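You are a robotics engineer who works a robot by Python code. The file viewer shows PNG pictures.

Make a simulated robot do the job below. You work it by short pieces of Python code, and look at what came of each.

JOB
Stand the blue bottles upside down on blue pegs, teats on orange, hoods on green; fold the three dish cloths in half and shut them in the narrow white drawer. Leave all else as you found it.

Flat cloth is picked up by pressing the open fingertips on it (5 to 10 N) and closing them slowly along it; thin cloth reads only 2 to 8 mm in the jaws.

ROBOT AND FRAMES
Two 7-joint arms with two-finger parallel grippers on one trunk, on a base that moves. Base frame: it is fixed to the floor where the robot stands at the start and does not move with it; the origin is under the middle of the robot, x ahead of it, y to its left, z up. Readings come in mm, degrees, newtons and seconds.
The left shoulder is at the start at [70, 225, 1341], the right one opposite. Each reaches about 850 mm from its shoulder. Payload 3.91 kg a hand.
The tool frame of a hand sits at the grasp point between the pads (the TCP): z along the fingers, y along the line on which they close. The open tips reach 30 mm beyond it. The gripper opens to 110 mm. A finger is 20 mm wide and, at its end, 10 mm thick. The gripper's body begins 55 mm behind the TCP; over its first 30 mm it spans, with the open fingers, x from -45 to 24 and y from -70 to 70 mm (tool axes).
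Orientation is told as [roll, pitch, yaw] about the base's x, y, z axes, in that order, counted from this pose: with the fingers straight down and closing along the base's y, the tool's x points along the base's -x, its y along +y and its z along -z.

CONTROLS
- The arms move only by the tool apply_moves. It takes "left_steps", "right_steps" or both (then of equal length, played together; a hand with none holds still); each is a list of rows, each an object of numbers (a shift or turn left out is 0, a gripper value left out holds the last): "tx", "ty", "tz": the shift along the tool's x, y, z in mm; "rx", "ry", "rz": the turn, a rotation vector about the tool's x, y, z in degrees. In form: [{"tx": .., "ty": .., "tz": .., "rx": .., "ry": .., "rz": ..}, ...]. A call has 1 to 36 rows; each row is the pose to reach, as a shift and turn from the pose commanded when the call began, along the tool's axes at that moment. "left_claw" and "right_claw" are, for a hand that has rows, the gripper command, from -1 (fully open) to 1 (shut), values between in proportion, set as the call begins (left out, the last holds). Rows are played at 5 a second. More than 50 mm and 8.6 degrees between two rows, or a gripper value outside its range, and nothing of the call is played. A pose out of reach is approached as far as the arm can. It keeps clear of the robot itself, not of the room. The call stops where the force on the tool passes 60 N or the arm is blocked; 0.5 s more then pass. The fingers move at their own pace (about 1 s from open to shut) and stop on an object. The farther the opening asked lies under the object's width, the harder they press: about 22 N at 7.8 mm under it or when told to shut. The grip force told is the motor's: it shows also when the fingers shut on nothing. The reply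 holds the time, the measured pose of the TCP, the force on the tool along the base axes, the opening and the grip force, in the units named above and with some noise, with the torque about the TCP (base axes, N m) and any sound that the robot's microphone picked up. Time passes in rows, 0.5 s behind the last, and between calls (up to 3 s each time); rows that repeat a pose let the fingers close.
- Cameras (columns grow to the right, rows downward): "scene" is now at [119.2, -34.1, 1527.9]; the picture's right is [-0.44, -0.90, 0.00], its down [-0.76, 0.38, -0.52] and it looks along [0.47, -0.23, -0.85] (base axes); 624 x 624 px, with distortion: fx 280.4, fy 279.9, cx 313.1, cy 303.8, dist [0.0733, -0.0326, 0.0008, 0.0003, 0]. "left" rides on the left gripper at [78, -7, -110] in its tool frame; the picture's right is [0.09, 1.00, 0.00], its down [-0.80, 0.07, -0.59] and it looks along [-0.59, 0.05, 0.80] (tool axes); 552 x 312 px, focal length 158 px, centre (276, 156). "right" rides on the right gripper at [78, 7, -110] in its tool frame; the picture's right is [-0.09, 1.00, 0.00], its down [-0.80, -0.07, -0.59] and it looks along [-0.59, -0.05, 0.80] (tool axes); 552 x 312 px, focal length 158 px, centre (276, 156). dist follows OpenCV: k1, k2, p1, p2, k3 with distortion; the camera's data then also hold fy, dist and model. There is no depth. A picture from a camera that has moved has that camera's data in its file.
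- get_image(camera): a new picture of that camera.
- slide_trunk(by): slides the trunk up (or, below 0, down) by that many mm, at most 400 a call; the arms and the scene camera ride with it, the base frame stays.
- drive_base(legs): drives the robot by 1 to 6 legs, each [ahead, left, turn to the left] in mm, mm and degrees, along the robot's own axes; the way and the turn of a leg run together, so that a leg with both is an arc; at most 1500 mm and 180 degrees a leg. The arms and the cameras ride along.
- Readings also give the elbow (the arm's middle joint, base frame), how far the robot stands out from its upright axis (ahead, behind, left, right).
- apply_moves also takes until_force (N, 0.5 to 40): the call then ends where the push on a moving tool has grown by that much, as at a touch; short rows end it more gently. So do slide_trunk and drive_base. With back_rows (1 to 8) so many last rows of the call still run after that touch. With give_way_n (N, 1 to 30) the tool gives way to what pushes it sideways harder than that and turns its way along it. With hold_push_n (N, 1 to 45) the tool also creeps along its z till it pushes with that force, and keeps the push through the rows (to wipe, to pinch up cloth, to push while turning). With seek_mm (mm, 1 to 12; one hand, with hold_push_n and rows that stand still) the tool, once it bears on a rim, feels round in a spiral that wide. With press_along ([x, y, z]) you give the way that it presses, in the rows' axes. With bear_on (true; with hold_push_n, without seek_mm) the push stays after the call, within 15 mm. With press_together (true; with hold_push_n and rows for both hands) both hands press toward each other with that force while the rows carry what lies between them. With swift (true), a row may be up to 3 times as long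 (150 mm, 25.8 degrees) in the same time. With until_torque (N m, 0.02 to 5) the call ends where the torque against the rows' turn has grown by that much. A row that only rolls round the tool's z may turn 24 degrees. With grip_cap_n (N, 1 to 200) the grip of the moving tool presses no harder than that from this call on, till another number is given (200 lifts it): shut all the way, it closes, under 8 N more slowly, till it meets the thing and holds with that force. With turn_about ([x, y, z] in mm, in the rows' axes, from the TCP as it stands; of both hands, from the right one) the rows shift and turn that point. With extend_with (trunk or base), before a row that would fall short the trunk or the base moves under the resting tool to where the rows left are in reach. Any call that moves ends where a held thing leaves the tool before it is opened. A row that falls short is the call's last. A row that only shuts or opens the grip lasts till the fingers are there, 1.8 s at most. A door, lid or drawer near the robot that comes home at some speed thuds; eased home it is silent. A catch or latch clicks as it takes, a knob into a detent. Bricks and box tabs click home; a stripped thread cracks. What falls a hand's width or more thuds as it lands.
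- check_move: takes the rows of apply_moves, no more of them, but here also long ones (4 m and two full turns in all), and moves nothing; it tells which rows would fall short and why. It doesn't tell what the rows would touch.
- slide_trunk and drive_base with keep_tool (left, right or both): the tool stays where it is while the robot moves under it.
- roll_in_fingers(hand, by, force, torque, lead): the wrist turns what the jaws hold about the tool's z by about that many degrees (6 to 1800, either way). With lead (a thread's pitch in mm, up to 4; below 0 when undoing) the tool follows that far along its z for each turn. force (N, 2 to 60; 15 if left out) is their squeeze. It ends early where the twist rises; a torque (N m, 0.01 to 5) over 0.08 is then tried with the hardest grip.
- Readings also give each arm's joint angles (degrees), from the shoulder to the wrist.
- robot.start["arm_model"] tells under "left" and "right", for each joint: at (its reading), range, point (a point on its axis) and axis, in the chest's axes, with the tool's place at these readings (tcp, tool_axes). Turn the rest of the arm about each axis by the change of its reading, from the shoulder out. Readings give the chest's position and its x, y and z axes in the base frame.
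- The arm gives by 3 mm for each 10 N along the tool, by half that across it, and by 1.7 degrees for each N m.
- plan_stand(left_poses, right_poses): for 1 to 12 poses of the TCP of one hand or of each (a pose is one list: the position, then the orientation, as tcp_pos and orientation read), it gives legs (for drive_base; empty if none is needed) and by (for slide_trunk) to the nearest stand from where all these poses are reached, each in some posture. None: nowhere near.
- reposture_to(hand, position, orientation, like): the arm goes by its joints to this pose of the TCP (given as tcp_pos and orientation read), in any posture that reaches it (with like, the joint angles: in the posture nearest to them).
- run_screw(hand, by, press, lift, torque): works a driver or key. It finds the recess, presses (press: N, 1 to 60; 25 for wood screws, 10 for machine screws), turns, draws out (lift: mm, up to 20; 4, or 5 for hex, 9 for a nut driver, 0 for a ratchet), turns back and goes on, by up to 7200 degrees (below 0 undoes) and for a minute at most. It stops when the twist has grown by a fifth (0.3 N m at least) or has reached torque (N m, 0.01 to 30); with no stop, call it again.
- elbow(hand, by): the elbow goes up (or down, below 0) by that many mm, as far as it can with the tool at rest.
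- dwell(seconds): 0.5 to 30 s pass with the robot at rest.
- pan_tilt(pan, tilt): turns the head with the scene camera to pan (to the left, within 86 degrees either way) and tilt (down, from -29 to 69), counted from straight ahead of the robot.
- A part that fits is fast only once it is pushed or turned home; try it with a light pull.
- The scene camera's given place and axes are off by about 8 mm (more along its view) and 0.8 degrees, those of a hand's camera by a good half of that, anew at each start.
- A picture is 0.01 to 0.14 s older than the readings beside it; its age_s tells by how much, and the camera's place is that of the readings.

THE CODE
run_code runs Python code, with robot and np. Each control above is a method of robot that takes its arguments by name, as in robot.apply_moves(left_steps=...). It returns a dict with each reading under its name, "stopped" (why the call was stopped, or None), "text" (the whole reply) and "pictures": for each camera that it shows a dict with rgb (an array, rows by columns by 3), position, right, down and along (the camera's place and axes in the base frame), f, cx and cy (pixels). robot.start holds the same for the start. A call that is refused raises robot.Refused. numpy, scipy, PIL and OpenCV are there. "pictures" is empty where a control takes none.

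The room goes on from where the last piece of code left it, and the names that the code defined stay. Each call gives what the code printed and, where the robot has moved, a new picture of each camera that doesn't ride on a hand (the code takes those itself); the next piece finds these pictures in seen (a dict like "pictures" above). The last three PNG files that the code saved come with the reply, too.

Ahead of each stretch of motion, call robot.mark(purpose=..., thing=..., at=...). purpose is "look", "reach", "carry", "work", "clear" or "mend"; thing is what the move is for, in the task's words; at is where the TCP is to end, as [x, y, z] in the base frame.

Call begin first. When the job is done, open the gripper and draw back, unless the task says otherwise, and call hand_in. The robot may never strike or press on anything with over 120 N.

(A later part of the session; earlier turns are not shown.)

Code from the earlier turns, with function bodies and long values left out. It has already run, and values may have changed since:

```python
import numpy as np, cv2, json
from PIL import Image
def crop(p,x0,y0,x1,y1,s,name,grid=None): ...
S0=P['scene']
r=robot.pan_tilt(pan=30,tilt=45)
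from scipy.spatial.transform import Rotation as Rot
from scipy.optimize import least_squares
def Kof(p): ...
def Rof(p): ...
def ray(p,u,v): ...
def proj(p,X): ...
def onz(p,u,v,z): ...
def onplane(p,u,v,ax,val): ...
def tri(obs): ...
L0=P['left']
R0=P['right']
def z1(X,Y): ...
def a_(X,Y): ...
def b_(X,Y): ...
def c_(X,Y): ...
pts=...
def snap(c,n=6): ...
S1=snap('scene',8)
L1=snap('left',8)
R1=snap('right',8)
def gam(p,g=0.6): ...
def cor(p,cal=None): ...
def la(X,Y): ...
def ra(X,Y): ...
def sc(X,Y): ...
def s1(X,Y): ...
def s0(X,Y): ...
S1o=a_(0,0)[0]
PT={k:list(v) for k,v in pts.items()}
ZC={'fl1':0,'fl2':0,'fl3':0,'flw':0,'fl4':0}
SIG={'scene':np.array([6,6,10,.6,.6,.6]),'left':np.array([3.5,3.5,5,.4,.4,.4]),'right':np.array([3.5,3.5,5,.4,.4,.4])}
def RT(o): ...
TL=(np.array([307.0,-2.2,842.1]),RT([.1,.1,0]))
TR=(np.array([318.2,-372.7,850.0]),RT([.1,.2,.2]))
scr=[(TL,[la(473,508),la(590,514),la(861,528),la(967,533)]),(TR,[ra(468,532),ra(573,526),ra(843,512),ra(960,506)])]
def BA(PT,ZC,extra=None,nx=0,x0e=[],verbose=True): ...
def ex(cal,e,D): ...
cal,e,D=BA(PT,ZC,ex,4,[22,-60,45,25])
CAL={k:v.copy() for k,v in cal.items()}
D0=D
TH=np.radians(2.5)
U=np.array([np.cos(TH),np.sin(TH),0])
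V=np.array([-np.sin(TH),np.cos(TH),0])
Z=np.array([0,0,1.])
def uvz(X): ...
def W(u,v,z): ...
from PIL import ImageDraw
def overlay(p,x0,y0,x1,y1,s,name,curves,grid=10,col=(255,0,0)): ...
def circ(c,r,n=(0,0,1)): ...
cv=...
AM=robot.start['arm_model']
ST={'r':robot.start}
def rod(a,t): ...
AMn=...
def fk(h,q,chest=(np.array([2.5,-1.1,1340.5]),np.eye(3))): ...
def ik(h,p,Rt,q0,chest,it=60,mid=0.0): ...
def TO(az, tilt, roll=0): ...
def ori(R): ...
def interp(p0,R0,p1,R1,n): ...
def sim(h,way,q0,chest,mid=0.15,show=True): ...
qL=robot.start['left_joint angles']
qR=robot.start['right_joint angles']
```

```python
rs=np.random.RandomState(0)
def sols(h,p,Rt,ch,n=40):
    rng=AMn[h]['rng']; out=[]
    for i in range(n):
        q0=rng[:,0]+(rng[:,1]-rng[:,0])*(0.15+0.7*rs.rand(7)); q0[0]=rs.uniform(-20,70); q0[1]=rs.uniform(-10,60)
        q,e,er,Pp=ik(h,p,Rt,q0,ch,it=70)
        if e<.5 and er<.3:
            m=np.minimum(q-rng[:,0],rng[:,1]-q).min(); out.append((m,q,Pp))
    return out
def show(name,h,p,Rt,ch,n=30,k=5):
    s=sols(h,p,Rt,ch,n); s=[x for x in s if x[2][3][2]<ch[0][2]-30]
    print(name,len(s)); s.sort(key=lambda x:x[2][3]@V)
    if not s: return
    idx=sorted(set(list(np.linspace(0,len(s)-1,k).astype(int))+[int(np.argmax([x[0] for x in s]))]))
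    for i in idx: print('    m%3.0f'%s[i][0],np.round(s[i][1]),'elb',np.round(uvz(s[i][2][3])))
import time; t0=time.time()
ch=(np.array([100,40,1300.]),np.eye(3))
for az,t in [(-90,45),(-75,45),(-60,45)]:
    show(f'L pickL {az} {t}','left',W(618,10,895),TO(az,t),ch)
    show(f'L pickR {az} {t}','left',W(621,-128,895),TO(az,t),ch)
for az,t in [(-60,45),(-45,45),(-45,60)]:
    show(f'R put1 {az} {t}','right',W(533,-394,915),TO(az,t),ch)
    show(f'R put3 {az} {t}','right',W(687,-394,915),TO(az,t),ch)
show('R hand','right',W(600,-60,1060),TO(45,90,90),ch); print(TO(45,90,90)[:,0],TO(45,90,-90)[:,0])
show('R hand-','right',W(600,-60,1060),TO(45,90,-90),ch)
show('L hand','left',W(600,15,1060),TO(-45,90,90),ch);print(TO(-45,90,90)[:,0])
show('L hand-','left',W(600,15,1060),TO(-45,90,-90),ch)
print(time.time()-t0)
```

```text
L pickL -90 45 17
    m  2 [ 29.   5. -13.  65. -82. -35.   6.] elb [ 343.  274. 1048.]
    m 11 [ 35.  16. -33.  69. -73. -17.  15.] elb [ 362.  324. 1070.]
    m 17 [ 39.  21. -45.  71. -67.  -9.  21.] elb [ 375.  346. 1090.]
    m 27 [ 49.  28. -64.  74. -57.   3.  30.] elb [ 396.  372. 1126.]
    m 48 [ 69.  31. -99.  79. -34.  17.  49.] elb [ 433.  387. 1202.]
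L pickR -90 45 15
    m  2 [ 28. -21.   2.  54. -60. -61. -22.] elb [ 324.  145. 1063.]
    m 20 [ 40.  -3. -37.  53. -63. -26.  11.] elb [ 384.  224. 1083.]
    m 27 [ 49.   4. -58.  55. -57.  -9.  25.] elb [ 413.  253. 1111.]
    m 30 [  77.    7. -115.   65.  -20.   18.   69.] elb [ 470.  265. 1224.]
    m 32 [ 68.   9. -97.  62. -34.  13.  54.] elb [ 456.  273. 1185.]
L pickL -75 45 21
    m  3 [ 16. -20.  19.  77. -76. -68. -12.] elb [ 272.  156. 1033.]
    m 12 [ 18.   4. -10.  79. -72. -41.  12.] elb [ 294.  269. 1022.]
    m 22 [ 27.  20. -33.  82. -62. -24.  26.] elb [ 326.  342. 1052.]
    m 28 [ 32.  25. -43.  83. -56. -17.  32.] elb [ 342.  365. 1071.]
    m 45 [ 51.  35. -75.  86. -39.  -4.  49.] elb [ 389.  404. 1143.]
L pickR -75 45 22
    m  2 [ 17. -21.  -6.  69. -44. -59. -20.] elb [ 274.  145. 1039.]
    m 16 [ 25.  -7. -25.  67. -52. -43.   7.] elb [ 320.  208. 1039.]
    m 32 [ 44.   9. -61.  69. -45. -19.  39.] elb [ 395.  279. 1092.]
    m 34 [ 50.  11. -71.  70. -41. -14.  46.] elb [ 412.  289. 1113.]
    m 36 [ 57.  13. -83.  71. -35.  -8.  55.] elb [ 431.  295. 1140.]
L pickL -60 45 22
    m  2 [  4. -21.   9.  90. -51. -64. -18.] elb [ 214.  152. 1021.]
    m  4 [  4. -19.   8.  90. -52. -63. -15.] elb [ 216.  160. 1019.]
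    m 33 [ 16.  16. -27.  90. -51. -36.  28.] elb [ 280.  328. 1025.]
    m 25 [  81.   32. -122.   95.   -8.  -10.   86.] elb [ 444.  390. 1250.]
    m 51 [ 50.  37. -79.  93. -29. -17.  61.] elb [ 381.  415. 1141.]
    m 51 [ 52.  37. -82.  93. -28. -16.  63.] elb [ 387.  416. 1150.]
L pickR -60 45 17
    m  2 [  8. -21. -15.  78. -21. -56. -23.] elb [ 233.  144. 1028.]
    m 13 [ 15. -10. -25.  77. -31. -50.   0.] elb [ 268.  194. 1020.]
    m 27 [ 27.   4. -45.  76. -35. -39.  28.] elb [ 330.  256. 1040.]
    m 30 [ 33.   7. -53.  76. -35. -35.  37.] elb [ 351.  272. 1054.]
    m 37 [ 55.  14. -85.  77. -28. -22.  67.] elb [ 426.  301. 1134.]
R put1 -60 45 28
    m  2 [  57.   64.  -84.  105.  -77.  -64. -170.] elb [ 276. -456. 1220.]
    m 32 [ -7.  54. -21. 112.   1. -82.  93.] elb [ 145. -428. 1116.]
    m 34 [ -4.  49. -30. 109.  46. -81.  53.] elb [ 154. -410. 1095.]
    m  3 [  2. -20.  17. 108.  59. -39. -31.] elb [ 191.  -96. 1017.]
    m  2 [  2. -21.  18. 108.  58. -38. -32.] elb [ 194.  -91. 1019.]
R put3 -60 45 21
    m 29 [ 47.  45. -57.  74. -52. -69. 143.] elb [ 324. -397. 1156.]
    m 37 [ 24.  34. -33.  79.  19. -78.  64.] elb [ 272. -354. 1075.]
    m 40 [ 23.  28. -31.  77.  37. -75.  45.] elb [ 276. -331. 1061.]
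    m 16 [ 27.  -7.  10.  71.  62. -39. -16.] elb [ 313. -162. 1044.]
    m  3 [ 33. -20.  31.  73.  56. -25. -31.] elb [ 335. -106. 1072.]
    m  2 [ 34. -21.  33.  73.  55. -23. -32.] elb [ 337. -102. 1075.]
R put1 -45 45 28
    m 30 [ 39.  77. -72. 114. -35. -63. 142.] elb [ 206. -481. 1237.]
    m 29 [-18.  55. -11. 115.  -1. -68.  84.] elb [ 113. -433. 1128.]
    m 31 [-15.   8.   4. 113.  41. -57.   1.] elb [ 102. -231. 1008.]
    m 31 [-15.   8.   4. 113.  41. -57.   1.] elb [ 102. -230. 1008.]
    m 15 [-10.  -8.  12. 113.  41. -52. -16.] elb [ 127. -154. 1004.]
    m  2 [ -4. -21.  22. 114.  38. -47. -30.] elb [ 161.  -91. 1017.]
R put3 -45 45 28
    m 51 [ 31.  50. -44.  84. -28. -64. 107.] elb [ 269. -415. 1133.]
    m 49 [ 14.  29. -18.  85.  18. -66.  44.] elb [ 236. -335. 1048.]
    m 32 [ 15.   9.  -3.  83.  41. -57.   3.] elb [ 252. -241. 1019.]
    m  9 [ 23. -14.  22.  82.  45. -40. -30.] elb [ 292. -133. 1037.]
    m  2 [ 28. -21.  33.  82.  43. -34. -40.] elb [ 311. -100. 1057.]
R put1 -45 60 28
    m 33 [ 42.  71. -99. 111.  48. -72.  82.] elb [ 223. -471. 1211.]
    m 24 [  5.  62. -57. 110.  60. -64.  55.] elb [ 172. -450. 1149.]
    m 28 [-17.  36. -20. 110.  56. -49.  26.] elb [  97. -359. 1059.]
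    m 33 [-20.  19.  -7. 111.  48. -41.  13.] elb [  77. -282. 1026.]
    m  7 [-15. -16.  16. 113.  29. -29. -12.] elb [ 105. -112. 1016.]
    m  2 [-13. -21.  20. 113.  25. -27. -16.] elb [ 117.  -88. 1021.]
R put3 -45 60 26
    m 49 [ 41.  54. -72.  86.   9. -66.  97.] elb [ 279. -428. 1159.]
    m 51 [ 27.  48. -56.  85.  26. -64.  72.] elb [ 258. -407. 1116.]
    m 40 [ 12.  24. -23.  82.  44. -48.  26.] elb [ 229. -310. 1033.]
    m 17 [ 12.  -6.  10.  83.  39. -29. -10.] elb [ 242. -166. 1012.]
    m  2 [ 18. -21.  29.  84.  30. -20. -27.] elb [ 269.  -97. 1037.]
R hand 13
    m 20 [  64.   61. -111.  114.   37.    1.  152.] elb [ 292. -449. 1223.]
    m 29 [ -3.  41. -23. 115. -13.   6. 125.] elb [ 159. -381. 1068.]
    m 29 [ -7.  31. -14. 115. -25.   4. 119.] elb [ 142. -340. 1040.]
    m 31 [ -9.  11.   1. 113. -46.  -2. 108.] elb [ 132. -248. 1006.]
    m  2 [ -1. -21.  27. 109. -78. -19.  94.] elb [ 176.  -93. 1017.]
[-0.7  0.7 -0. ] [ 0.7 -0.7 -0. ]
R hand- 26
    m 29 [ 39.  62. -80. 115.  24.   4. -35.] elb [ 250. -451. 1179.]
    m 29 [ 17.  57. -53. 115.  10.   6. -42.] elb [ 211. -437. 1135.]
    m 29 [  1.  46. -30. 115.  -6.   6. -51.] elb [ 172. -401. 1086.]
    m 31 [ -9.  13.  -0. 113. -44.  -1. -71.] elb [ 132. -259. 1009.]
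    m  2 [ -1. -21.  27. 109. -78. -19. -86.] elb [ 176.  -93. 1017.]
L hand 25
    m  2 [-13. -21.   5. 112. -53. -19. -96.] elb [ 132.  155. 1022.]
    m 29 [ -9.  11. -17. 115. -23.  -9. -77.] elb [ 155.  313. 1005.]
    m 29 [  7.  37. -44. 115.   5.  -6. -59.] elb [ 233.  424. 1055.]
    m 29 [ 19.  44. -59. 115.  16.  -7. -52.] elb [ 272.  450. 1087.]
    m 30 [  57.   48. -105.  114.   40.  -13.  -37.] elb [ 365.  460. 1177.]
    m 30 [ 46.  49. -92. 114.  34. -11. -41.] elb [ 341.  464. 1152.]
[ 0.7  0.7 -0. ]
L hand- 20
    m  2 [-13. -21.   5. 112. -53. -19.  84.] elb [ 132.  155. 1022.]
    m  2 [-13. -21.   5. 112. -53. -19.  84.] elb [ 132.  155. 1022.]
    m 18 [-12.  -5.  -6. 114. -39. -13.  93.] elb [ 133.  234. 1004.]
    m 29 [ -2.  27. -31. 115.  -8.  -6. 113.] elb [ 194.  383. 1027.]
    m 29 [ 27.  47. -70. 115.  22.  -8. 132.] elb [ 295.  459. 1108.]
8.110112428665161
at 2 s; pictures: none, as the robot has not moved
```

```python
from scipy.interpolate import CubicSpline, PchipInterpolator
from scipy.spatial.transform import RotationSpline, Slerp
ST['r']=r
def upd(r,quiet=False):
    ST['r']=r
    if not quiet: rep(r)
    return r
def rep(r=None,hs=('left','right')):
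    r=r or ST['r']
    print('t',r['clock'],'stopped',r['stopped'],'base',r['robot x, y, heading'],'chest z',r['chest position'][2],[ (k,v) for k,v in r.items() if 'sound' in k or 'heard' in k])
    for h in hs:
        print(' ',h,'uvz',uvz(r[h+'_tcp_pos']),'ori',r[h+'_orientation'],'F',r[h+'_ft_force'],'w',r[h+'_width'],'g',r[h+'_grip_force'],'q',np.round(r[h+'_joint angles']),'elb',np.round(uvz(r[h+'_elbow'])))
    known=set(robot.start.keys())
    ex=[l for l in r['text'].split('\n') if l.split(':')[0] not in known]
    if ex: print('  >>',ex)
def pose(h): r=ST['r']; return np.array(r[h+'_tcp_pos'],float),RT(r[h+'_orientation'])
def chest(): r=ST['r']; return np.array(r['chest position'],float),np.array(r['chest axes'],float).T
def jq(h): return np.array(ST['r'][h+'_joint angles'],float)
def dense(way,start,blend=True,N=60):
    # smooth path through poses; returns dense list
    ps=np.array([start[0]]+[w[0] for w in way]); Rs=Rot.from_matrix([start[1]]+[w[1] for w in way])
    d=np.array([max(np.linalg.norm(ps[i+1]-ps[i]),300*(Rs[i+1]*Rs[i].inv()).magnitude(),1e-3) for i in range(len(way))])
    s=np.concatenate([[0],np.cumsum(d)]); t=np.linspace(0,s[-1],N*len(way)+1)
    if blend and len(way)>1:
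        Pp=PchipInterpolator(s,ps@np.array([U,V,Z]).T)(t)@np.array([U,V,Z])
    else: Pp=np.stack([np.interp(t,s,ps[:,i]) for i in range(3)],1)
    return Pp,Slerp(s,Rs)(np.clip(t,0,s[-1]))
def cost(Pp,RR,vmax,wmax):
    c=np.maximum(np.linalg.norm(np.diff(Pp,axis=0),axis=1)/vmax,np.degrees((RR[1:]*RR[:-1].inv()).magnitude())/wmax)
    return np.concatenate([[0],np.cumsum(c+1e-9)])
def profile(n):
    w=np.ones(n)
    if n>=3: w[0]=.55; w[-1]=.45
    if n>=7: w[0]=.4;w[1]=.8;w[-2]=.7;w[-1]=.3
    return w
def nrows(c):
    n=1
    while profile(n).sum()<c: n+=1
    return n
def sample(Pp,RR,c,n):
    w=profile(n); s=np.cumsum(w)/w.sum()*c[-1]; s=np.minimum(s,c[-1])
    return list(zip(np.stack([np.interp(s,c,Pp[:,i]) for i in range(3)],1),Slerp(c,RR)(s).as_matrix()))
def torows(ps,start):
    p0,R0_=start; out=[]
    for p,R in ps:
        t=R0_.T@(p-p0); rv=np.degrees(Rot.from_matrix(R0_.T@R).as_rotvec())
        out.append(dict(zip(['tx','ty','tz','rx','ry','rz'],[round(float(x),2) for x in np.concatenate([t,rv])])))
    return out
def plan(left=None,right=None,v=44,w=8,blend=True,hold=0,nmin=1):
    D_={}
    for h,way in (('left',left),('right',right)):
        if way: Pp,RR=dense(way,pose(h),blend); D_[h]=(Pp,RR,cost(Pp,RR,v,w))
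    n=max([nmin]+[nrows(x[2][-1]) for x in D_.values()])
    out={h:sample(*x,n) for h,x in D_.items()}
    for h in out: out[h]+= [out[h][-1]]*hold
    return out
def claw(wd): return float(np.clip(1-2*wd/110,-1,1))
def play(pl,lw=None,rw=None,quiet=False,**kw):
    a={h+'_steps':torows(ps,pose(h)) for h,ps in pl.items()}
    if lw is not None: a['left_claw']=claw(lw)
    if rw is not None: a['right_claw']=claw(rw)
    return upd(robot.apply_moves(**a,**kw),quiet)
def chk(pl):
    r=robot.check_move(**{h+'_steps':torows(ps,pose(h)) for h,ps in pl.items()}); print(len(list(pl.values())[0]),'rows:',r['text'])
def simrows(h,ps,q0=None,ch=None,mid=0.15,every=3):
    q=jq(h) if q0 is None else q0; ch=ch or chest()
    for i,(p,R) in enumerate(ps):
        qn,e,er,Pp=ik(h,p,R,q,ch,mid=mid)
        if i%every==0 or i==len(ps)-1 or e>1: print(i,uvz(p),np.round(qn),'dq %.0f'%np.abs(qn-q).max(),'err %.0f'%(e+3*er),'elb',np.round(uvz(Pp[3])),'wr',np.round(uvz(Pp[5])))
        q=qn
    return q
def G(p,R,d=8): return (p-d*R[:,2],R)   # TCP pose for a grasp point d beyond the TCP
ch=(np.array([90,80,1310.]),np.eye(3))
show('L pickL','left',*G(W(618,10,888),TO(-72,45)),ch,k=3)
show('L pickR','left',*G(W(621,-128,888),TO(-72,45)),ch,k=3)
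show('R put3','right',*G(W(687,-394,916),TO(-45,45)),ch,k=3)
show('R put1','right',*G(W(533,-394,916),TO(-45,45)),ch,k=3)
show('R teat3','right',*G(W(687,-319,820),TO(-65,22),22),ch,k=3)
show('R teatL','right',*G(W(548,10,808),TO(-20,22),22),ch,k=3)
show('R hand','right',*G(W(620,-20,1040),TO(45,90,90)),ch,k=3)
show('L hand','left',*G(W(620,45,1040),TO(-45,90,-90)),ch,k=3)
```

```text
L pickL 22
    m  2 [ 13. -21.  11.  77. -59. -65. -21.] elb [ 248.  191. 1040.]
    m 30 [ 28.  16. -38.  78. -54. -25.  27.] elb [ 325.  364. 1060.]
    m 53 [ 61.  30. -91.  83. -28.  -3.  60.] elb [ 412.  419. 1177.]
L pickR 19
    m  2 [ 19. -21. -13.  63. -34. -53. -20.] elb [ 277.  182. 1054.]
    m 15 [ 29.  -8. -33.  60. -43. -38.   9.] elb [ 328.  240. 1061.]
    m 29 [ 57.   6. -85.  63. -32.  -9.  57.] elb [ 424.  297. 1149.]
R put3 22
    m 42 [ 55.  56. -76.  79. -37. -51. 130.] elb [ 293. -396. 1210.]
    m 52 [ 14.  30. -12.  82.  11. -63.  46.] elb [ 229. -298. 1060.]
    m 49 [ 14.  26.  -9.  81.  16. -62.  37.] elb [ 230. -281. 1051.]
    m  2 [ 34. -21.  44.  79.  38. -32. -45.] elb [ 328.  -66. 1083.]
R put1 25
    m 33 [ 11.  78. -44. 111. -26. -59. 128.] elb [ 168. -442. 1238.]
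    m 33 [-15.  10.  11. 111.  27. -58.  11.] elb [  93. -205. 1021.]
    m  5 [ -1. -18.  28. 110.  31. -49. -27.] elb [ 168.  -67. 1022.]
    m  2 [  1. -21.  31. 110.  31. -48. -31.] elb [ 179.  -54. 1027.]
R teat3 23
    m 34 [ 40.  28. -33.  52. -50. -65. 125.] elb [ 333. -290. 1116.]
    m 42 [ 32.  23. -19.  57. -33. -73. 102.] elb [ 310. -271. 1086.]
    m 30 [ 29.   7.  -6.  56.  38. -72.  28.] elb [ 313. -191. 1060.]
    m  3 [ 67. -20.  94.  52.  49.   2. -58.] elb [ 420.  -79. 1198.]
R teatL 26
    m 23 [ 32.  19. -61.  87. -61. -72. 136.] elb [ 309. -239. 1070.]
    m 35 [ 11.  13. -53.  92.  28. -80.  43.] elb [ 215. -204. 1022.]
    m  2 [  81.    7. -125.   88.  -57.  -30. -170.] elb [ 444. -184. 1251.]
    m  2 [ -3. -21. -26.  86.  68. -53. -27.] elb [ 161.  -35. 1033.]
R hand 16
    m 21 [ 52.  58. -98. 106.  32.   6. 151.] elb [ 278. -399. 1199.]
    m 38 [ -5.  22.  -9. 106. -34.   6. 111.] elb [ 144. -259. 1030.]
    m 39 [ -5.  16.  -4. 105. -40.   4. 108.] elb [ 142. -232. 1021.]
    m  2 [  3. -21.  31.  99. -79. -20.  87.] elb [ 189.  -54. 1028.]
L hand 18
    m  2 [ -9. -21.   7. 104. -52. -17.  80.] elb [ 144.  195. 1029.]
    m 22 [ -8.  -1.  -8. 106. -35.  -8.  92.] elb [ 147.  290. 1011.]
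    m 37 [ -3.  16. -23. 107. -17.  -3. 105.] elb [ 176.  374. 1019.]
    m 37 [ 21.  40. -61. 107.  15.  -3. 128.] elb [ 273.  474. 1088.]
at 2 s; pictures: none, as the robot has not moved
```

```python
def boxpts(x0,x1,y0,y1,z0,z1,st=9):
    g=[np.linspace(a,b,max(2,int(abs(b-a)/st)+1)) for a,b in((x0,x1),(y0,y1),(z0,z1))]
    X=np.stack(np.meshgrid(*g,indexing='ij'),-1).reshape(-1,3)
    m=np.zeros(len(X),bool)
    for i in range(3): m|=(X[:,i]==g[i][0])|(X[:,i]==g[i][-1])
    return X[m]
def handpts(wd):
    h=wd/2; o=[]
    for s in(1,-1):
        o+=[boxpts(-10,10,s*h,s*(h+10),10,30,5),boxpts(-10,10,s*h,s*(h+15),-55,10,6)]
    o+=[boxpts(-45,24,-70,70,-85,-55),boxpts(-52,35,-70,70,-135,-85,12),boxpts(35,95,-24,24,-130,-90)]
    return np.vstack(o)
OBS={'wall':('plane',-460.),'counter':('box',[418,1000,-181,3000,0,796]),'tray':('box',[432,665,-172,50,0,806]),'cab':('box',[482,1000,-455,-195,0,811]),'colander':('cyl',[850,70,135,796,935])}
for k in ['botR','botM','botL']: u,v,z=uvz(D0[k]); OBS[k]=('cyl',[u,v,25,798,928])
for k in ['teatR','teatM','teatL']: u,v,z=uvz(D0[k]); OBS[k]=('cyl',[u,v,21,798,830])
for k in ['hoodR','hoodM','hoodL']: u,v,z=uvz(D0[k]); OBS[k]=('cyl',[u,v,23,798,849])
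for k in ['blue1 top','blue2 top','blue3 top']: u,v,z=uvz(D0[k]); OBS[k[:5]]=('cyl',[u,v,11,811,879])
for k in ['gr1','gr2','gr3']: u,v,z=uvz(D0[k]); OBS[k]=('cyl',[u,v,16,811,835])
MUV=np.array([U,V,Z])
def sd(o,X):
    t,a=o
    if t=='plane': return X[:,1]-a
    if t=='box':
        lo=np.array(a[0::2]);hi=np.array(a[1::2]); d=np.maximum(lo-X,X-hi)
    else:
        d=np.stack([np.hypot(X[:,0]-a[0],X[:,1]-a[1])-a[2],np.maximum(a[3]-X[:,2],X[:,2]-a[4])],1)
    return np.linalg.norm(np.maximum(d,0),axis=1)+np.minimum(d.max(1),0)
def clear(ps,wd,skip=(),lim=30,extra=None):
    H=handpts(wd); best={}
    if extra is not None: H=np.vstack([H,extra])
    for i,(p,R) in enumerate(ps):
        X=(p+H@R.T)@MUV.T; wr=((p-190*R[:,2])@MUV.T)[None]
        for k,o in OBS.items():
            if k in skip: continue
            d=min(sd(o,X).min(),sd(o,wr).min()-62)
            if d<best.get(k,(lim,))[0]: best[k]=(round(float(d)),i)
    print('clearance',best)
def jway(h,p1,R1,qg,n=6,q0=None,start=None,ch=None):
    ch=ch or chest(); q0=jq(h) if q0 is None else q0; p0,R0_=start or pose(h)
    q1,e,er,_=ik(h,p1,R1,qg,ch); assert e<1,(e,q1)
    a,Ra,_,_=fk(h,q0,ch); out=[]
    for s in np.arange(1,n+1)/n:
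        p,R,_,_=fk(h,q0+(q1-q0)*s,ch); out.append((p+(1-s)*(p0-a),R))
    out[-1]=(p1,R1); return out,q1
DRV=np.array([90,60,0.])
RLp=TO(-72,45); RRh=TO(45,90,90); RLh=TO(-45,90,-90)
pL=W(596,62,985)-DRV; pR=W(545,-100,1045)-DRV
wl,q1=jway('left',pL,RLp,[28,16,-38,78,-54,-25,27]); print(q1)
wr,q2=jway('right',pR,RRh,[-5,22,-9,106,-34,6,111]); print(q2)
pl=plan(wl,wr)
for h in pl: simrows(h,pl[h]); clear(pl[h],110)
chk(pl)
```

```text
[ 24.8  26.6 -29.7  95.  -66.6 -23.8  38.1]
[-20.8  28.    0.2 112.4 -34.3  16.  110.9]
0 [315.1 -15.4 842.5] [ -6.   7. -44. 101.   4. -91.  39.] dq 1 err 0 elb [  62.  247. 1042.] wr [ 311.  -14. 1032.]
3 [370.7 -15.1 850. ] [ -3.  10. -43. 101.  -1. -81.  35.] dq 3 err 0 elb [  83.  258. 1042.] wr [ 334.   -1. 1036.]
6 [423.4 -17.5 866.6] [  1.  12. -39. 100. -13. -71.  34.] dq 4 err 0 elb [ 104.  269. 1045.] wr [ 360.   17. 1042.]
9 [465.2 -20.4 890.8] [  7.  15. -36.  98. -28. -60.  36.] dq 5 err 0 elb [ 134.  286. 1052.] wr [ 388.   40. 1053.]
12 [493.2 -19.2 920.9] [ 14.  20. -35.  97. -42. -47.  39.] dq 5 err 0 elb [ 169.  309. 1067.] wr [ 416.   69. 1071.]
15 [504.7  -9.3 956.9] [ 24.  28. -39.  96. -53. -30.  43.] dq 6 err 0 elb [ 211.  347. 1101.] wr [ 444.  105. 1096.]
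18 [503.5   6.  985. ] [ 38.  39. -52.  97. -53. -13.  48.] dq 4 err 0 elb [ 247.  390. 1156.] wr [ 462.  134. 1119.]
clearance {'counter': (27, 4), 'tray': (20, 5), 'hoodL': (-4, 7), 'hoodM': (22, 8), 'botL': (21, 14)}
0 [ 312.6 -389.4  852.6] [-11. -11.  39. 108. -32. -90.  -7.] dq 2 err 0 elb [  20. -181. 1046.] wr [ 304. -388. 1042.]
3 [ 385.9 -396.4  878.4] [-13.  -1.  32. 108. -41. -71.  23.] dq 14 err 0 elb [   8. -229. 1045.] wr [ 320. -379. 1056.]
6 [ 455.8 -371.8  920.7] [-17.  12.  20. 109. -36. -49.  49.] dq 7 err 0 elb [  -9. -296. 1056.] wr [ 333. -364. 1066.]
9 [ 495.8 -316.1  965.2] [-17.  15.  15. 110. -34. -30.  64.] dq 7 err 0 elb [ -10. -309. 1060.] wr [ 338. -343. 1068.]
12 [ 500.6 -249.4 1002.2] [-18.  17.  12. 111. -37. -13.  81.] dq 6 err 0 elb [ -13. -315. 1062.] wr [ 336. -321. 1064.]
15 [ 480.1 -189.3 1030.3] [-18.  18.   8. 111. -42.   2.  97.] dq 6 err 0 elb [ -15. -322. 1065.] wr [ 329. -302. 1055.]
18 [ 452.5 -156.  1045. ] [-20.  20.   6. 112. -44.  13. 106.] dq 2 err 0 elb [ -22. -328. 1070.] wr [ 318. -290. 1045.]
clearance {'wall': (-10, 3)}
19 rows: every row is in reach
at 2 s; pictures: scene
```

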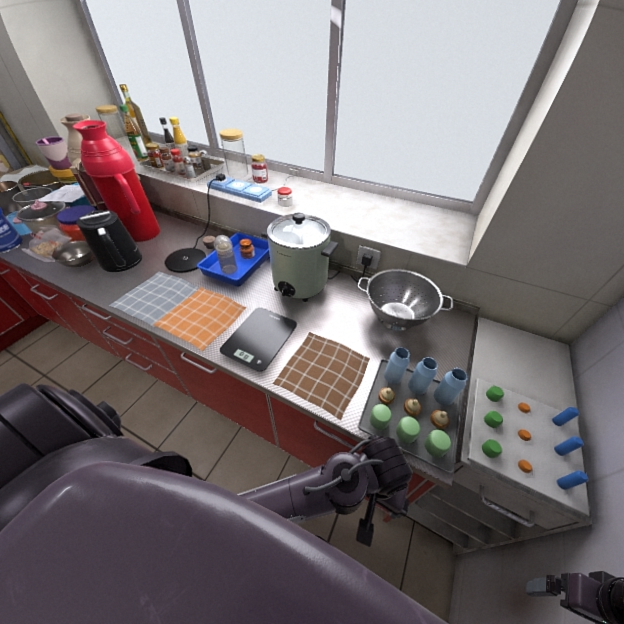

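```python
def bend(way,offs): return [(p+np.array(o,float)@MUV,R) for (p,R),o in zip(way,offs)]
wl2=bend(wl,[(-15,5,35),(-20,12,55),(-20,20,55),(-15,22,40),(-5,12,20),(0,0,0)])
wr2=bend(wr,[(-25,50,10),(-35,70,15),(-35,60,15),(-25,40,10),(-10,20,5),(0,0,0)])
wr2=[(pose('right')[0]+W(3,22,4),pose('right')[1])]+wr2
pl=plan(wl2,wr2)
for h in pl: simrows(h,pl[h]); clear(pl[h],110,lim=50)
chk(pl)
```

```text
0 [312.8 -14.9 847.3] [ -6.   8. -45. 102.   5. -91.  39.] dq 1 err 0 elb [  61.  249. 1042.] wr [ 308.  -14. 1037.]
3 [356.4 -10.4 883. ] [ -4.  11. -44. 108.   2. -86.  33.] dq 2 err 0 elb [  75.  268. 1044.] wr [ 319.    4. 1069.]
6 [403.7  -6.5 920.1] [ -5.  10. -36. 112.  -7. -80.  25.] dq 4 err 0 elb [  74.  264. 1043.] wr [ 340.   28. 1096.]
9 [444.8  -1.1 946.9] [ -5.   5. -22. 111. -31. -72.  22.] dq 10 err 0 elb [  74.  241. 1041.] wr [ 367.   59. 1110.]
12 [477.7   2.9 962. ] [  6.  12. -19. 106. -56. -56.  37.] dq 7 err 0 elb [ 130.  275. 1049.] wr [ 400.   91. 1112.]
15 [500.5   1.2 974.2] [ 23.  29. -35. 100. -58. -31.  45.] dq 8 err 0 elb [ 206.  350. 1100.] wr [ 440.  115. 1114.]
18 [503.5   6.  985. ] [ 38.  39. -52.  97. -53. -13.  48.] dq 5 err 0 elb [ 247.  389. 1155.] wr [ 462.  134. 1119.]
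clearance {'hoodL': (50, 6), 'botL': (34, 15)}
0 [ 303.4 -368.9  852.6] [-14. -11.  35. 110. -29. -93.  -7.] dq 5 err 0 elb [   8. -178. 1049.] wr [ 304. -369. 1043.]
3 [ 350.5 -347.6  883.5] [-22.  -4.  24. 117. -33. -74.  20.] dq 16 err 0 elb [ -37. -211. 1057.] wr [ 293. -330. 1064.]
6 [ 413.5 -305.5  930.9] [-28.  15.   8. 122. -21. -54.  48.] dq 7 err 0 elb [ -61. -305. 1076.] wr [ 296. -294. 1080.]
9 [ 462.  -266.7  975.5] [-26.  17.   7. 121. -22. -35.  63.] dq 7 err 0 elb [ -49. -315. 1074.] wr [ 306. -289. 1082.]
12 [ 480.4 -220.9 1008.5] [-23.  18.   7. 118. -30. -16.  80.] dq 7 err 0 elb [ -36. -320. 1071.] wr [ 315. -290. 1072.]
15 [ 476.3 -178.3 1032.8] [-20.  19.   6. 113. -39.   1.  97.] dq 6 err 0 elb [ -21. -325. 1068.] wr [ 325. -290. 1058.]
18 [ 452.5 -156.  1045. ] [-20.  20.   6. 112. -44.  13. 106.] dq 2 err 0 elb [ -22. -330. 1070.] wr [ 318. -290. 1045.]
clearance {'wall': (19, 0)}
19 rows: right hand would fall short: row 3, 4, 5, 6, 7, 8, 9, 10, 11, 12, 13, 14, 15, 16, 17, 18, 19 (row 3: the arm would meet the robot's body; short by 11.0 mm and 4.0 degrees; another posture of the arm reaches the last pose; with extend_with the robot looks for a place from which the rows are in reach)
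at 2 s; pictures: scene
```

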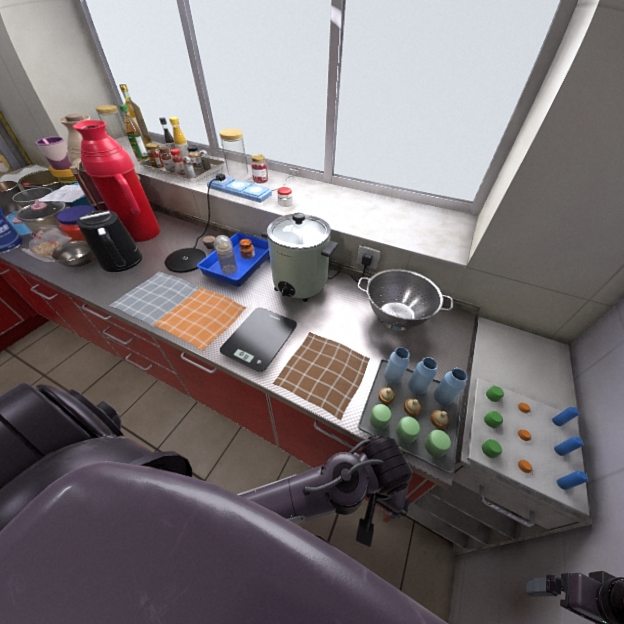

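```python
for offs in [[(0,45,15),(0,65,20),(0,60,20),(0,40,15),(0,20,5),(0,0,0)],[(10,45,25),(15,65,35),(10,60,30),(5,40,20),(0,20,10),(0,0,0)]]:
    wr2=[(pose('right')[0]+W(15,22,6),pose('right')[1])]+bend(wr,offs)
    pl=plan(wl2,wr2); clear(pl['right'],110,lim=50); chk(pl)
```

```text
clearance {'wall': (16, 0)}
20 rows: every row is in reach
clearance {'wall': (16, 0)}
20 rows: every row is in reach
at 2 s; pictures: scene
```

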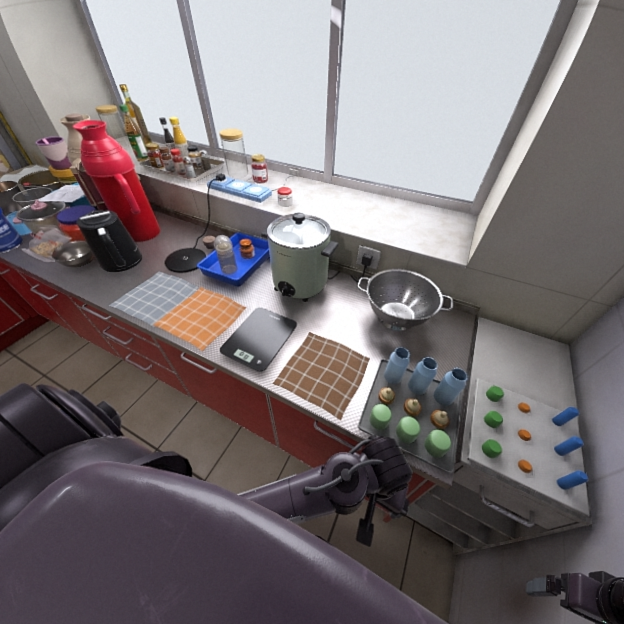

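```python
robot.mark(purpose='reach',thing='blue bottles',at=[397,58,842])
r=upd(robot.drive_base(legs=[[90,62,0]]))
r=upd(robot.pan_tilt(pan=-20,tilt=50),True)
S2=snap('scene');L2=snap('left');R2=snap('right')
cv=[]
for k in ['botR','botM','botL']:
    x,y,z=D0[k]; cv+=[circ([x,y,z],17),circ([x,y,799],24)]
for k in ['hoodR','hoodM','hoodL']:
    x,y,z=D0[k]; cv+=[circ([x,y,z],22)]
for k in ['teatR','teatM','teatL','or1','or2','or3','blue1 top','blue2 top','blue3 top','gr1','gr2','gr3']: cv+=[D0[k]]
overlay(S2,180,200,420,420,5.5,'a.png',cv)
overlay(L2,0,0,552,312,2.6,'b.png',[],20)
overlay(R2,0,0,552,312,2.6,'c.png',[],20)
```

```text
t 3.5 stopped None base [92.7, 62.0, 0.1] chest z 1340.5 []
  left uvz [398.5  41.9 842.2] ori [0.1, 0.1, 0.0] F [0.1, 1.1, 0.0] w 109.9 g 0.1 q [ -7.   7. -45. 102.   5. -92.  41.] elb [ 149.  305. 1042.]
  right uvz [ 393.3 -328.7  850.1] ori [0.1, 0.2, 0.2] F [1.6, -1.1, 0.0] w 109.9 g 0.0 q [-12. -12.  40. 108. -34. -93.  -7.] elb [ 110. -121. 1047.]
at 5 s; pictures: scene, a.png, b.png, c.png
```

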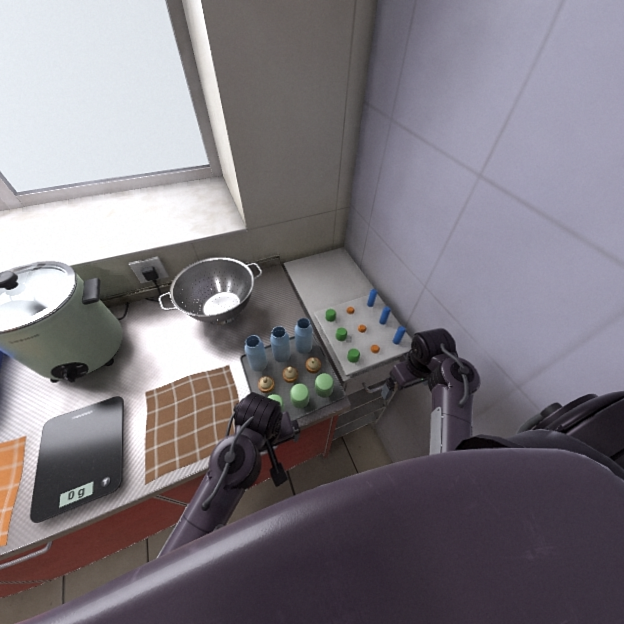

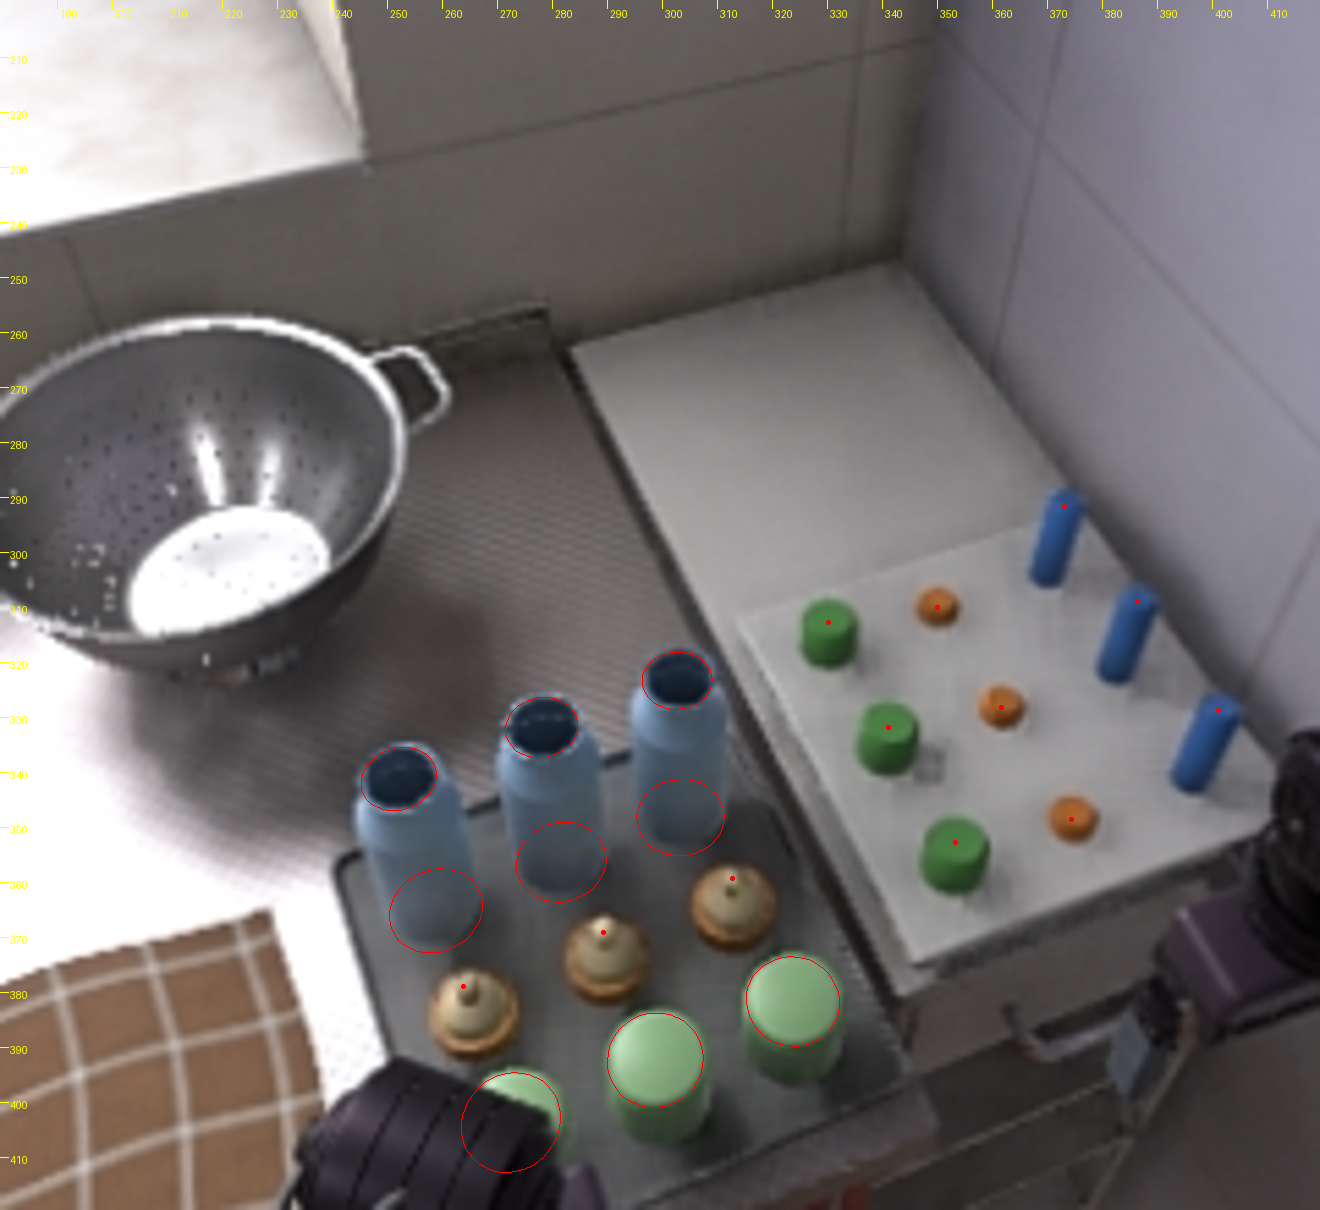

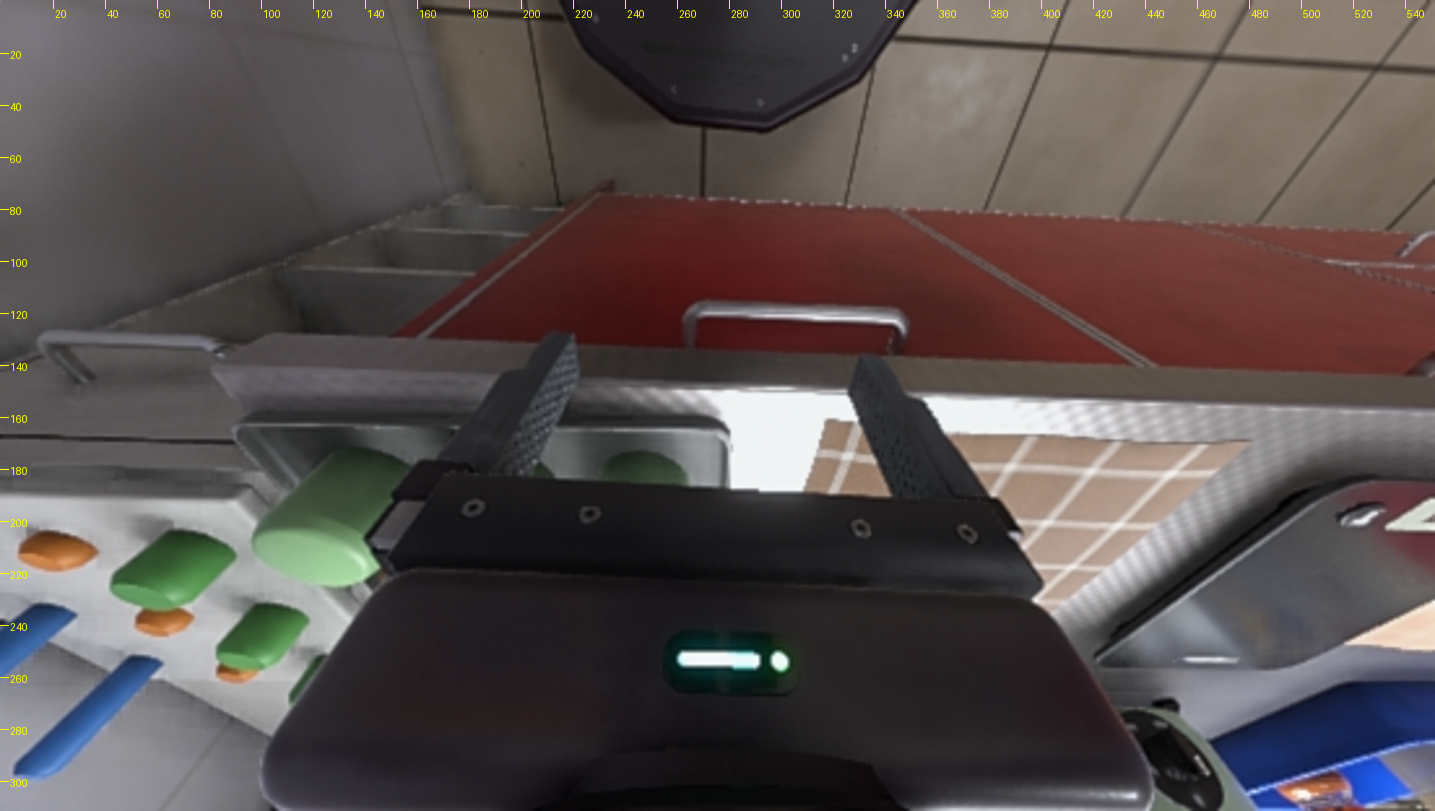

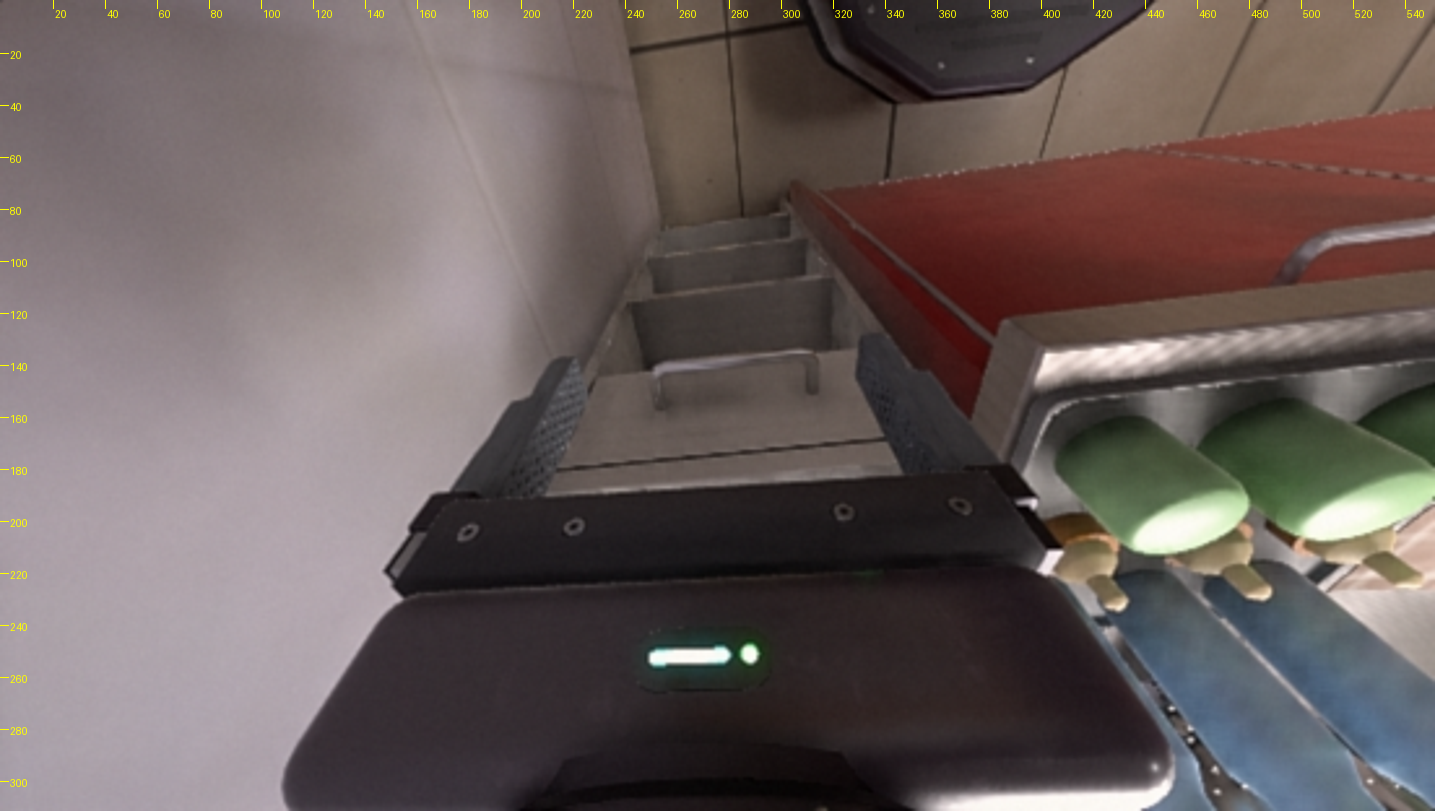

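```python
def mk(p,x0=0,y0=0,s=2.6): return lambda X,Y:(p,x0+X/s-.5,y0+Y/s-.5)
def add(f,**kw):
    for k,xy in kw.items(): PT.setdefault(k.replace('_',' '),[]).append(f(*xy))
add(mk(S2,180,200,5.5),botR=(678,679),botM=(543,725),botL=(399,777),teatR=(732,878),teatM=(604,930),teatL=(468,985),hoodR=(793,998),hoodM=(657,1057),or1=(1073,817),or2=(1002,706),or3=(937,605),gr1=(957,843),gr2=(889,726),gr3=(829,621),blue1_top=(1221,708),blue2_top=(1138,599),blue3_top=(1065,502),cab_back_corner=(898,258),sill_corner=(364,159),br_br=(272,908))
add(mk(L2),or1=(58,553),or2=(164,622),gr1=(150,591),gr2=(247,656),blue3_top=(36,769),hoodR=(314,552),br_fr=(826,419),br_fl=(1253,440),scale_btn=(1362,515),counter_corner=(213,371),handleR_foot=(83,379),fl1=(529,15),fl3=(1052,45),redfoot=(612,181))
add(mk(R2),teatR=(1116,602),teatM=(1257,590),teatL=(1408,580),hoodR=(1190,518),hoodM=(1372,510),counter_corner=(1043,352),handleR_foot=(660,407),fl1=(727,36),flw=(630,50),fl4=(742,216),redfoot=(795,182))
cal,e,D=BA(PT,ZC,ex,4,[22,-60,45,25],verbose=False); CAL={k:v.copy() for k,v in cal.items()}
for c in cal: print(c,np.array2string(cal[c],precision=2))
for k in D:
    if k[:3] in('bot','blu','tea','hoo','cou') or k[:2] in('or','gr'): print(k,uvz(D[k]),D[k]-D0[k])
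pL=W(596,75,975); pR=W(545,-100,1045)
wl,q1=jway('left',pL,RLp,[28,16,-38,78,-54,-25,27])
wr,q2=jway('right',pR,RRh,[-5,22,-9,106,-34,6,111])
wl2=bend(wl,[(-15,5,45),(-20,12,65),(-20,20,60),(-15,22,45),(-5,12,22),(0,0,0)])
wr2=bend(wr,[(0,25,25),(0,40,35),(0,40,30),(0,25,20),(0,12,10),(0,0,0)])
pl=plan(wl2,wr2)
for h in pl: simrows(h,pl[h]); clear(pl[h],85,lim=50)
chk(pl)
```

```text
scene [ 5.34  3.51 -9.61 -0.55  0.89 -0.25]
left [ 0.46 -3.24 -5.09 -0.37 -0.18  0.26]
right [ 0.7  -2.34 -6.16  0.19  0.16 -0.01]
blue1 top [ 531.4 -397.   880. ] [-1.5 -2.5  2.4]
blue1 base [ 530.2 -397.4  815.6] [-1.5 -2.4  2.3]
blue2 top [ 609.  -397.   879.9] [-1.4 -2.6  2.5]
blue2 base [ 608.4 -397.7  815.1] [-1.6 -2.6  2.4]
blue3 top [ 685.4 -396.5  879.7] [-1.  -3.3  2.2]
or1 [ 531.1 -321.7  818.9] [ 0.  -3.   1.3]
teatR [ 552.2 -132.4  846.8] [-0.1 -2.   0.7]
teatM [549.9 -63.3 846.7] [ 0.4 -2.3  0.5]
teatL [548.9   6.6 847.2] [ 0.5 -3.   0.5]
hoodR [ 480.8 -132.8  848.2] [-1.1 -1.1 -0.2]
hoodM [480.2 -64.  850.2] [ 0.3 -2.2  1.5]
counter corner [ 419.3 -182.4  797.7] [-0.3 -1.8  2.2]
gr1 [ 530.7 -248.8  840. ] [-3.6 -1.2  5.7]
gr2 [ 608.  -248.7  839.8] [-3.1 -1.3  5.5]
gr3 [ 685.9 -248.9  839.9] [-3.8 -1.6  5.7]
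or2 [ 608.7 -322.   819. ] [-0.2 -2.8  1.3]
or3 [ 686.8 -322.   818.9] [-0.4 -3.2  1.2]
botR [ 622.1 -131.4  928.7] [ 0.9 -2.8  0.2]
botM [621.1 -62.  928.8] [ 1.2 -2.7  0.2]
botL [619.    7.8 928.7] [ 1.3 -2.2  0.2]
hoodL [479.    5.4 848.1] [ 0.8 -1.9 -0.2]
0 [404.6  42.6 849.1] [ -6.   8. -45. 103.   5. -92.  39.] dq 1 err 0 elb [ 153.  306. 1042.] wr [ 400.   44. 1039.]
3 [447.6  48.8 890.7] [ -4.  11. -44. 109.   2. -88.  33.] dq 2 err 0 elb [ 166.  326. 1044.] wr [ 411.   62. 1077.]
6 [494.5  54.8 926.4] [ -5.  10. -35. 113.  -6. -81.  22.] dq 4 err 0 elb [ 163.  321. 1043.] wr [ 432.   89. 1102.]
9 [535.6  62.3 945.7] [ -6.   4. -21. 112. -29. -72.  19.] dq 10 err 0 elb [ 158.  294. 1041.] wr [ 459.  121. 1109.]
12 [568.9  68.7 958.5] [  5.  11. -17. 106. -57. -57.  35.] dq 7 err 0 elb [ 216.  330. 1048.] wr [ 492.  156. 1109.]
15 [592.5  68.9 966. ] [ 21.  29. -33.  99. -57. -30.  43.] dq 9 err 0 elb [ 291.  410. 1098.] wr [ 532.  182. 1106.]
18 [596.  75. 975.] [ 36.  39. -50.  97. -53. -12.  46.] dq 5 err 0 elb [ 331.  450. 1152.] wr [ 554.  203. 1109.]
clearance {'counter': (23, 0), 'tray': (24, 0), 'hoodL': (16, 3), 'hoodM': (42, 3), 'botL': (34, 14)}
0 [ 404.2 -328.   856.9] [-11. -12.  38. 109. -31. -91.  -7.] dq 3 err 0 elb [ 110. -121. 1047.] wr [ 396. -326. 1047.]
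3 [ 477.6 -311.9  905.6] [-14.  -7.  30. 115. -36. -77.  18.] dq 13 err 0 elb [  99. -144. 1046.] wr [ 411. -294. 1083.]
6 [ 547.6 -272.9  955.5] [-18.  12.  16. 117. -35. -55.  53.] dq 7 err 0 elb [  79. -236. 1056.] wr [ 425. -265. 1100.]
9 [ 587.9 -224.3  991.6] [-18.  16.  10. 117. -30. -36.  67.] dq 6 err 0 elb [  79. -256. 1062.] wr [ 430. -251. 1095.]
12 [ 592.8 -174.2 1017.7] [-18.  18.   9. 115. -34. -16.  82.] dq 6 err 0 elb [  78. -261. 1064.] wr [ 428. -245. 1080.]
15 [ 572.5 -126.2 1036.2] [-18.  19.   7. 112. -41.   1.  97.] dq 6 err 0 elb [  77. -266. 1066.] wr [ 422. -239. 1061.]
18 [ 545. -100. 1045.] [-20.  20.   6. 111. -44.  13. 106.] dq 2 err 0 elb [  70. -272. 1070.] wr [ 411. -234. 1045.]
clearance {'cab': (47, 1), 'blue1': (39, 4), 'gr1': (47, 3), 'botR': (40, 13)}
19 rows: every row is in reach
at 5 s; pictures: scene
```

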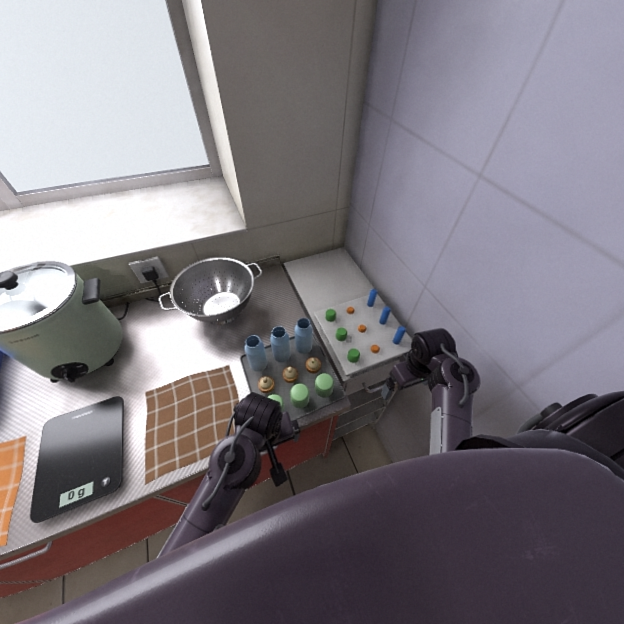

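```python
wl2=bend(wl,[(-25,5,55),(-28,12,75),(-22,20,68),(-15,22,50),(-5,12,24),(0,0,0)])
pl=plan(wl2,wr2); clear(pl['left'],100,lim=50)
rc=robot.check_move(**{h+'_steps':torows(ps,pose(h)) for h,ps in pl.items()}); print(rc['text'])
assert 'every row' in rc['text']
robot.mark(purpose='reach',thing='blue bottle',at=pL.tolist())
play(pl,lw=80,rw=80)
S3=snap('scene');L3=snap('left');R3=snap('right')
def model():
    cv=[]
    for k in ['botR','botM','botL']:
        x,y,z=D[k]; cv+=[circ([x,y,z],18),circ([x,y,799],24.5)]
    for k in ['hoodR','hoodM','hoodL']:
        x,y,z=D[k]; cv+=[circ([x,y,z],22)]
    for k in ['teatR','teatM','teatL','or1','or2','or3','blue1 top','blue2 top','blue3 top','gr1','gr2','gr3']: cv+=[D[k]]
    return cv
def vis(p,cv):
    q=cor(p); return [c for c in cv if (((np.atleast_2d(c)-q['position'])@q['along'])>15).all()]
overlay(L3,0,0,552,312,2.6,'b.png',vis(L3,model()),20)
overlay(R3,0,0,552,312,2.6,'c.png',vis(R3,model()),20)
crop(S3,150,200,500,500,3.5,'a.png',20)
```

```text
clearance {'counter': (25, 0), 'tray': (27, 0), 'hoodL': (28, 2), 'hoodM': (47, 2), 'botL': (40, 14)}
every row is in reach
t 11.5 stopped None base [92.6, 62.0, 0.1] chest z 1340.8 []
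  left uvz [595.2  76.4 974.9] ori [-0.3, -44.9, -69.1] F [-2.3, 2.0, -0.8] w 79.9 g 0.1 q [ 21.  25. -24.  95. -69. -26.  34.] elb [ 292.  392. 1090.]
  right uvz [ 544.1  -99.5 1045.8] ori [90.1, 0.0, -42.4] F [5.5, -1.5, 5.4] w 79.9 g 0.0 q [-14.  -2.  23. 109. -70.   2.  95.] elb [  96. -163. 1046.]
  >> ["left joints allow a turn about the tool's z of: [230.0, -150.0]", "right joints allow a turn about the tool's z of: [80.0, -300.0]"]
at 12 s; pictures: scene, b.png, c.png, a.png
```

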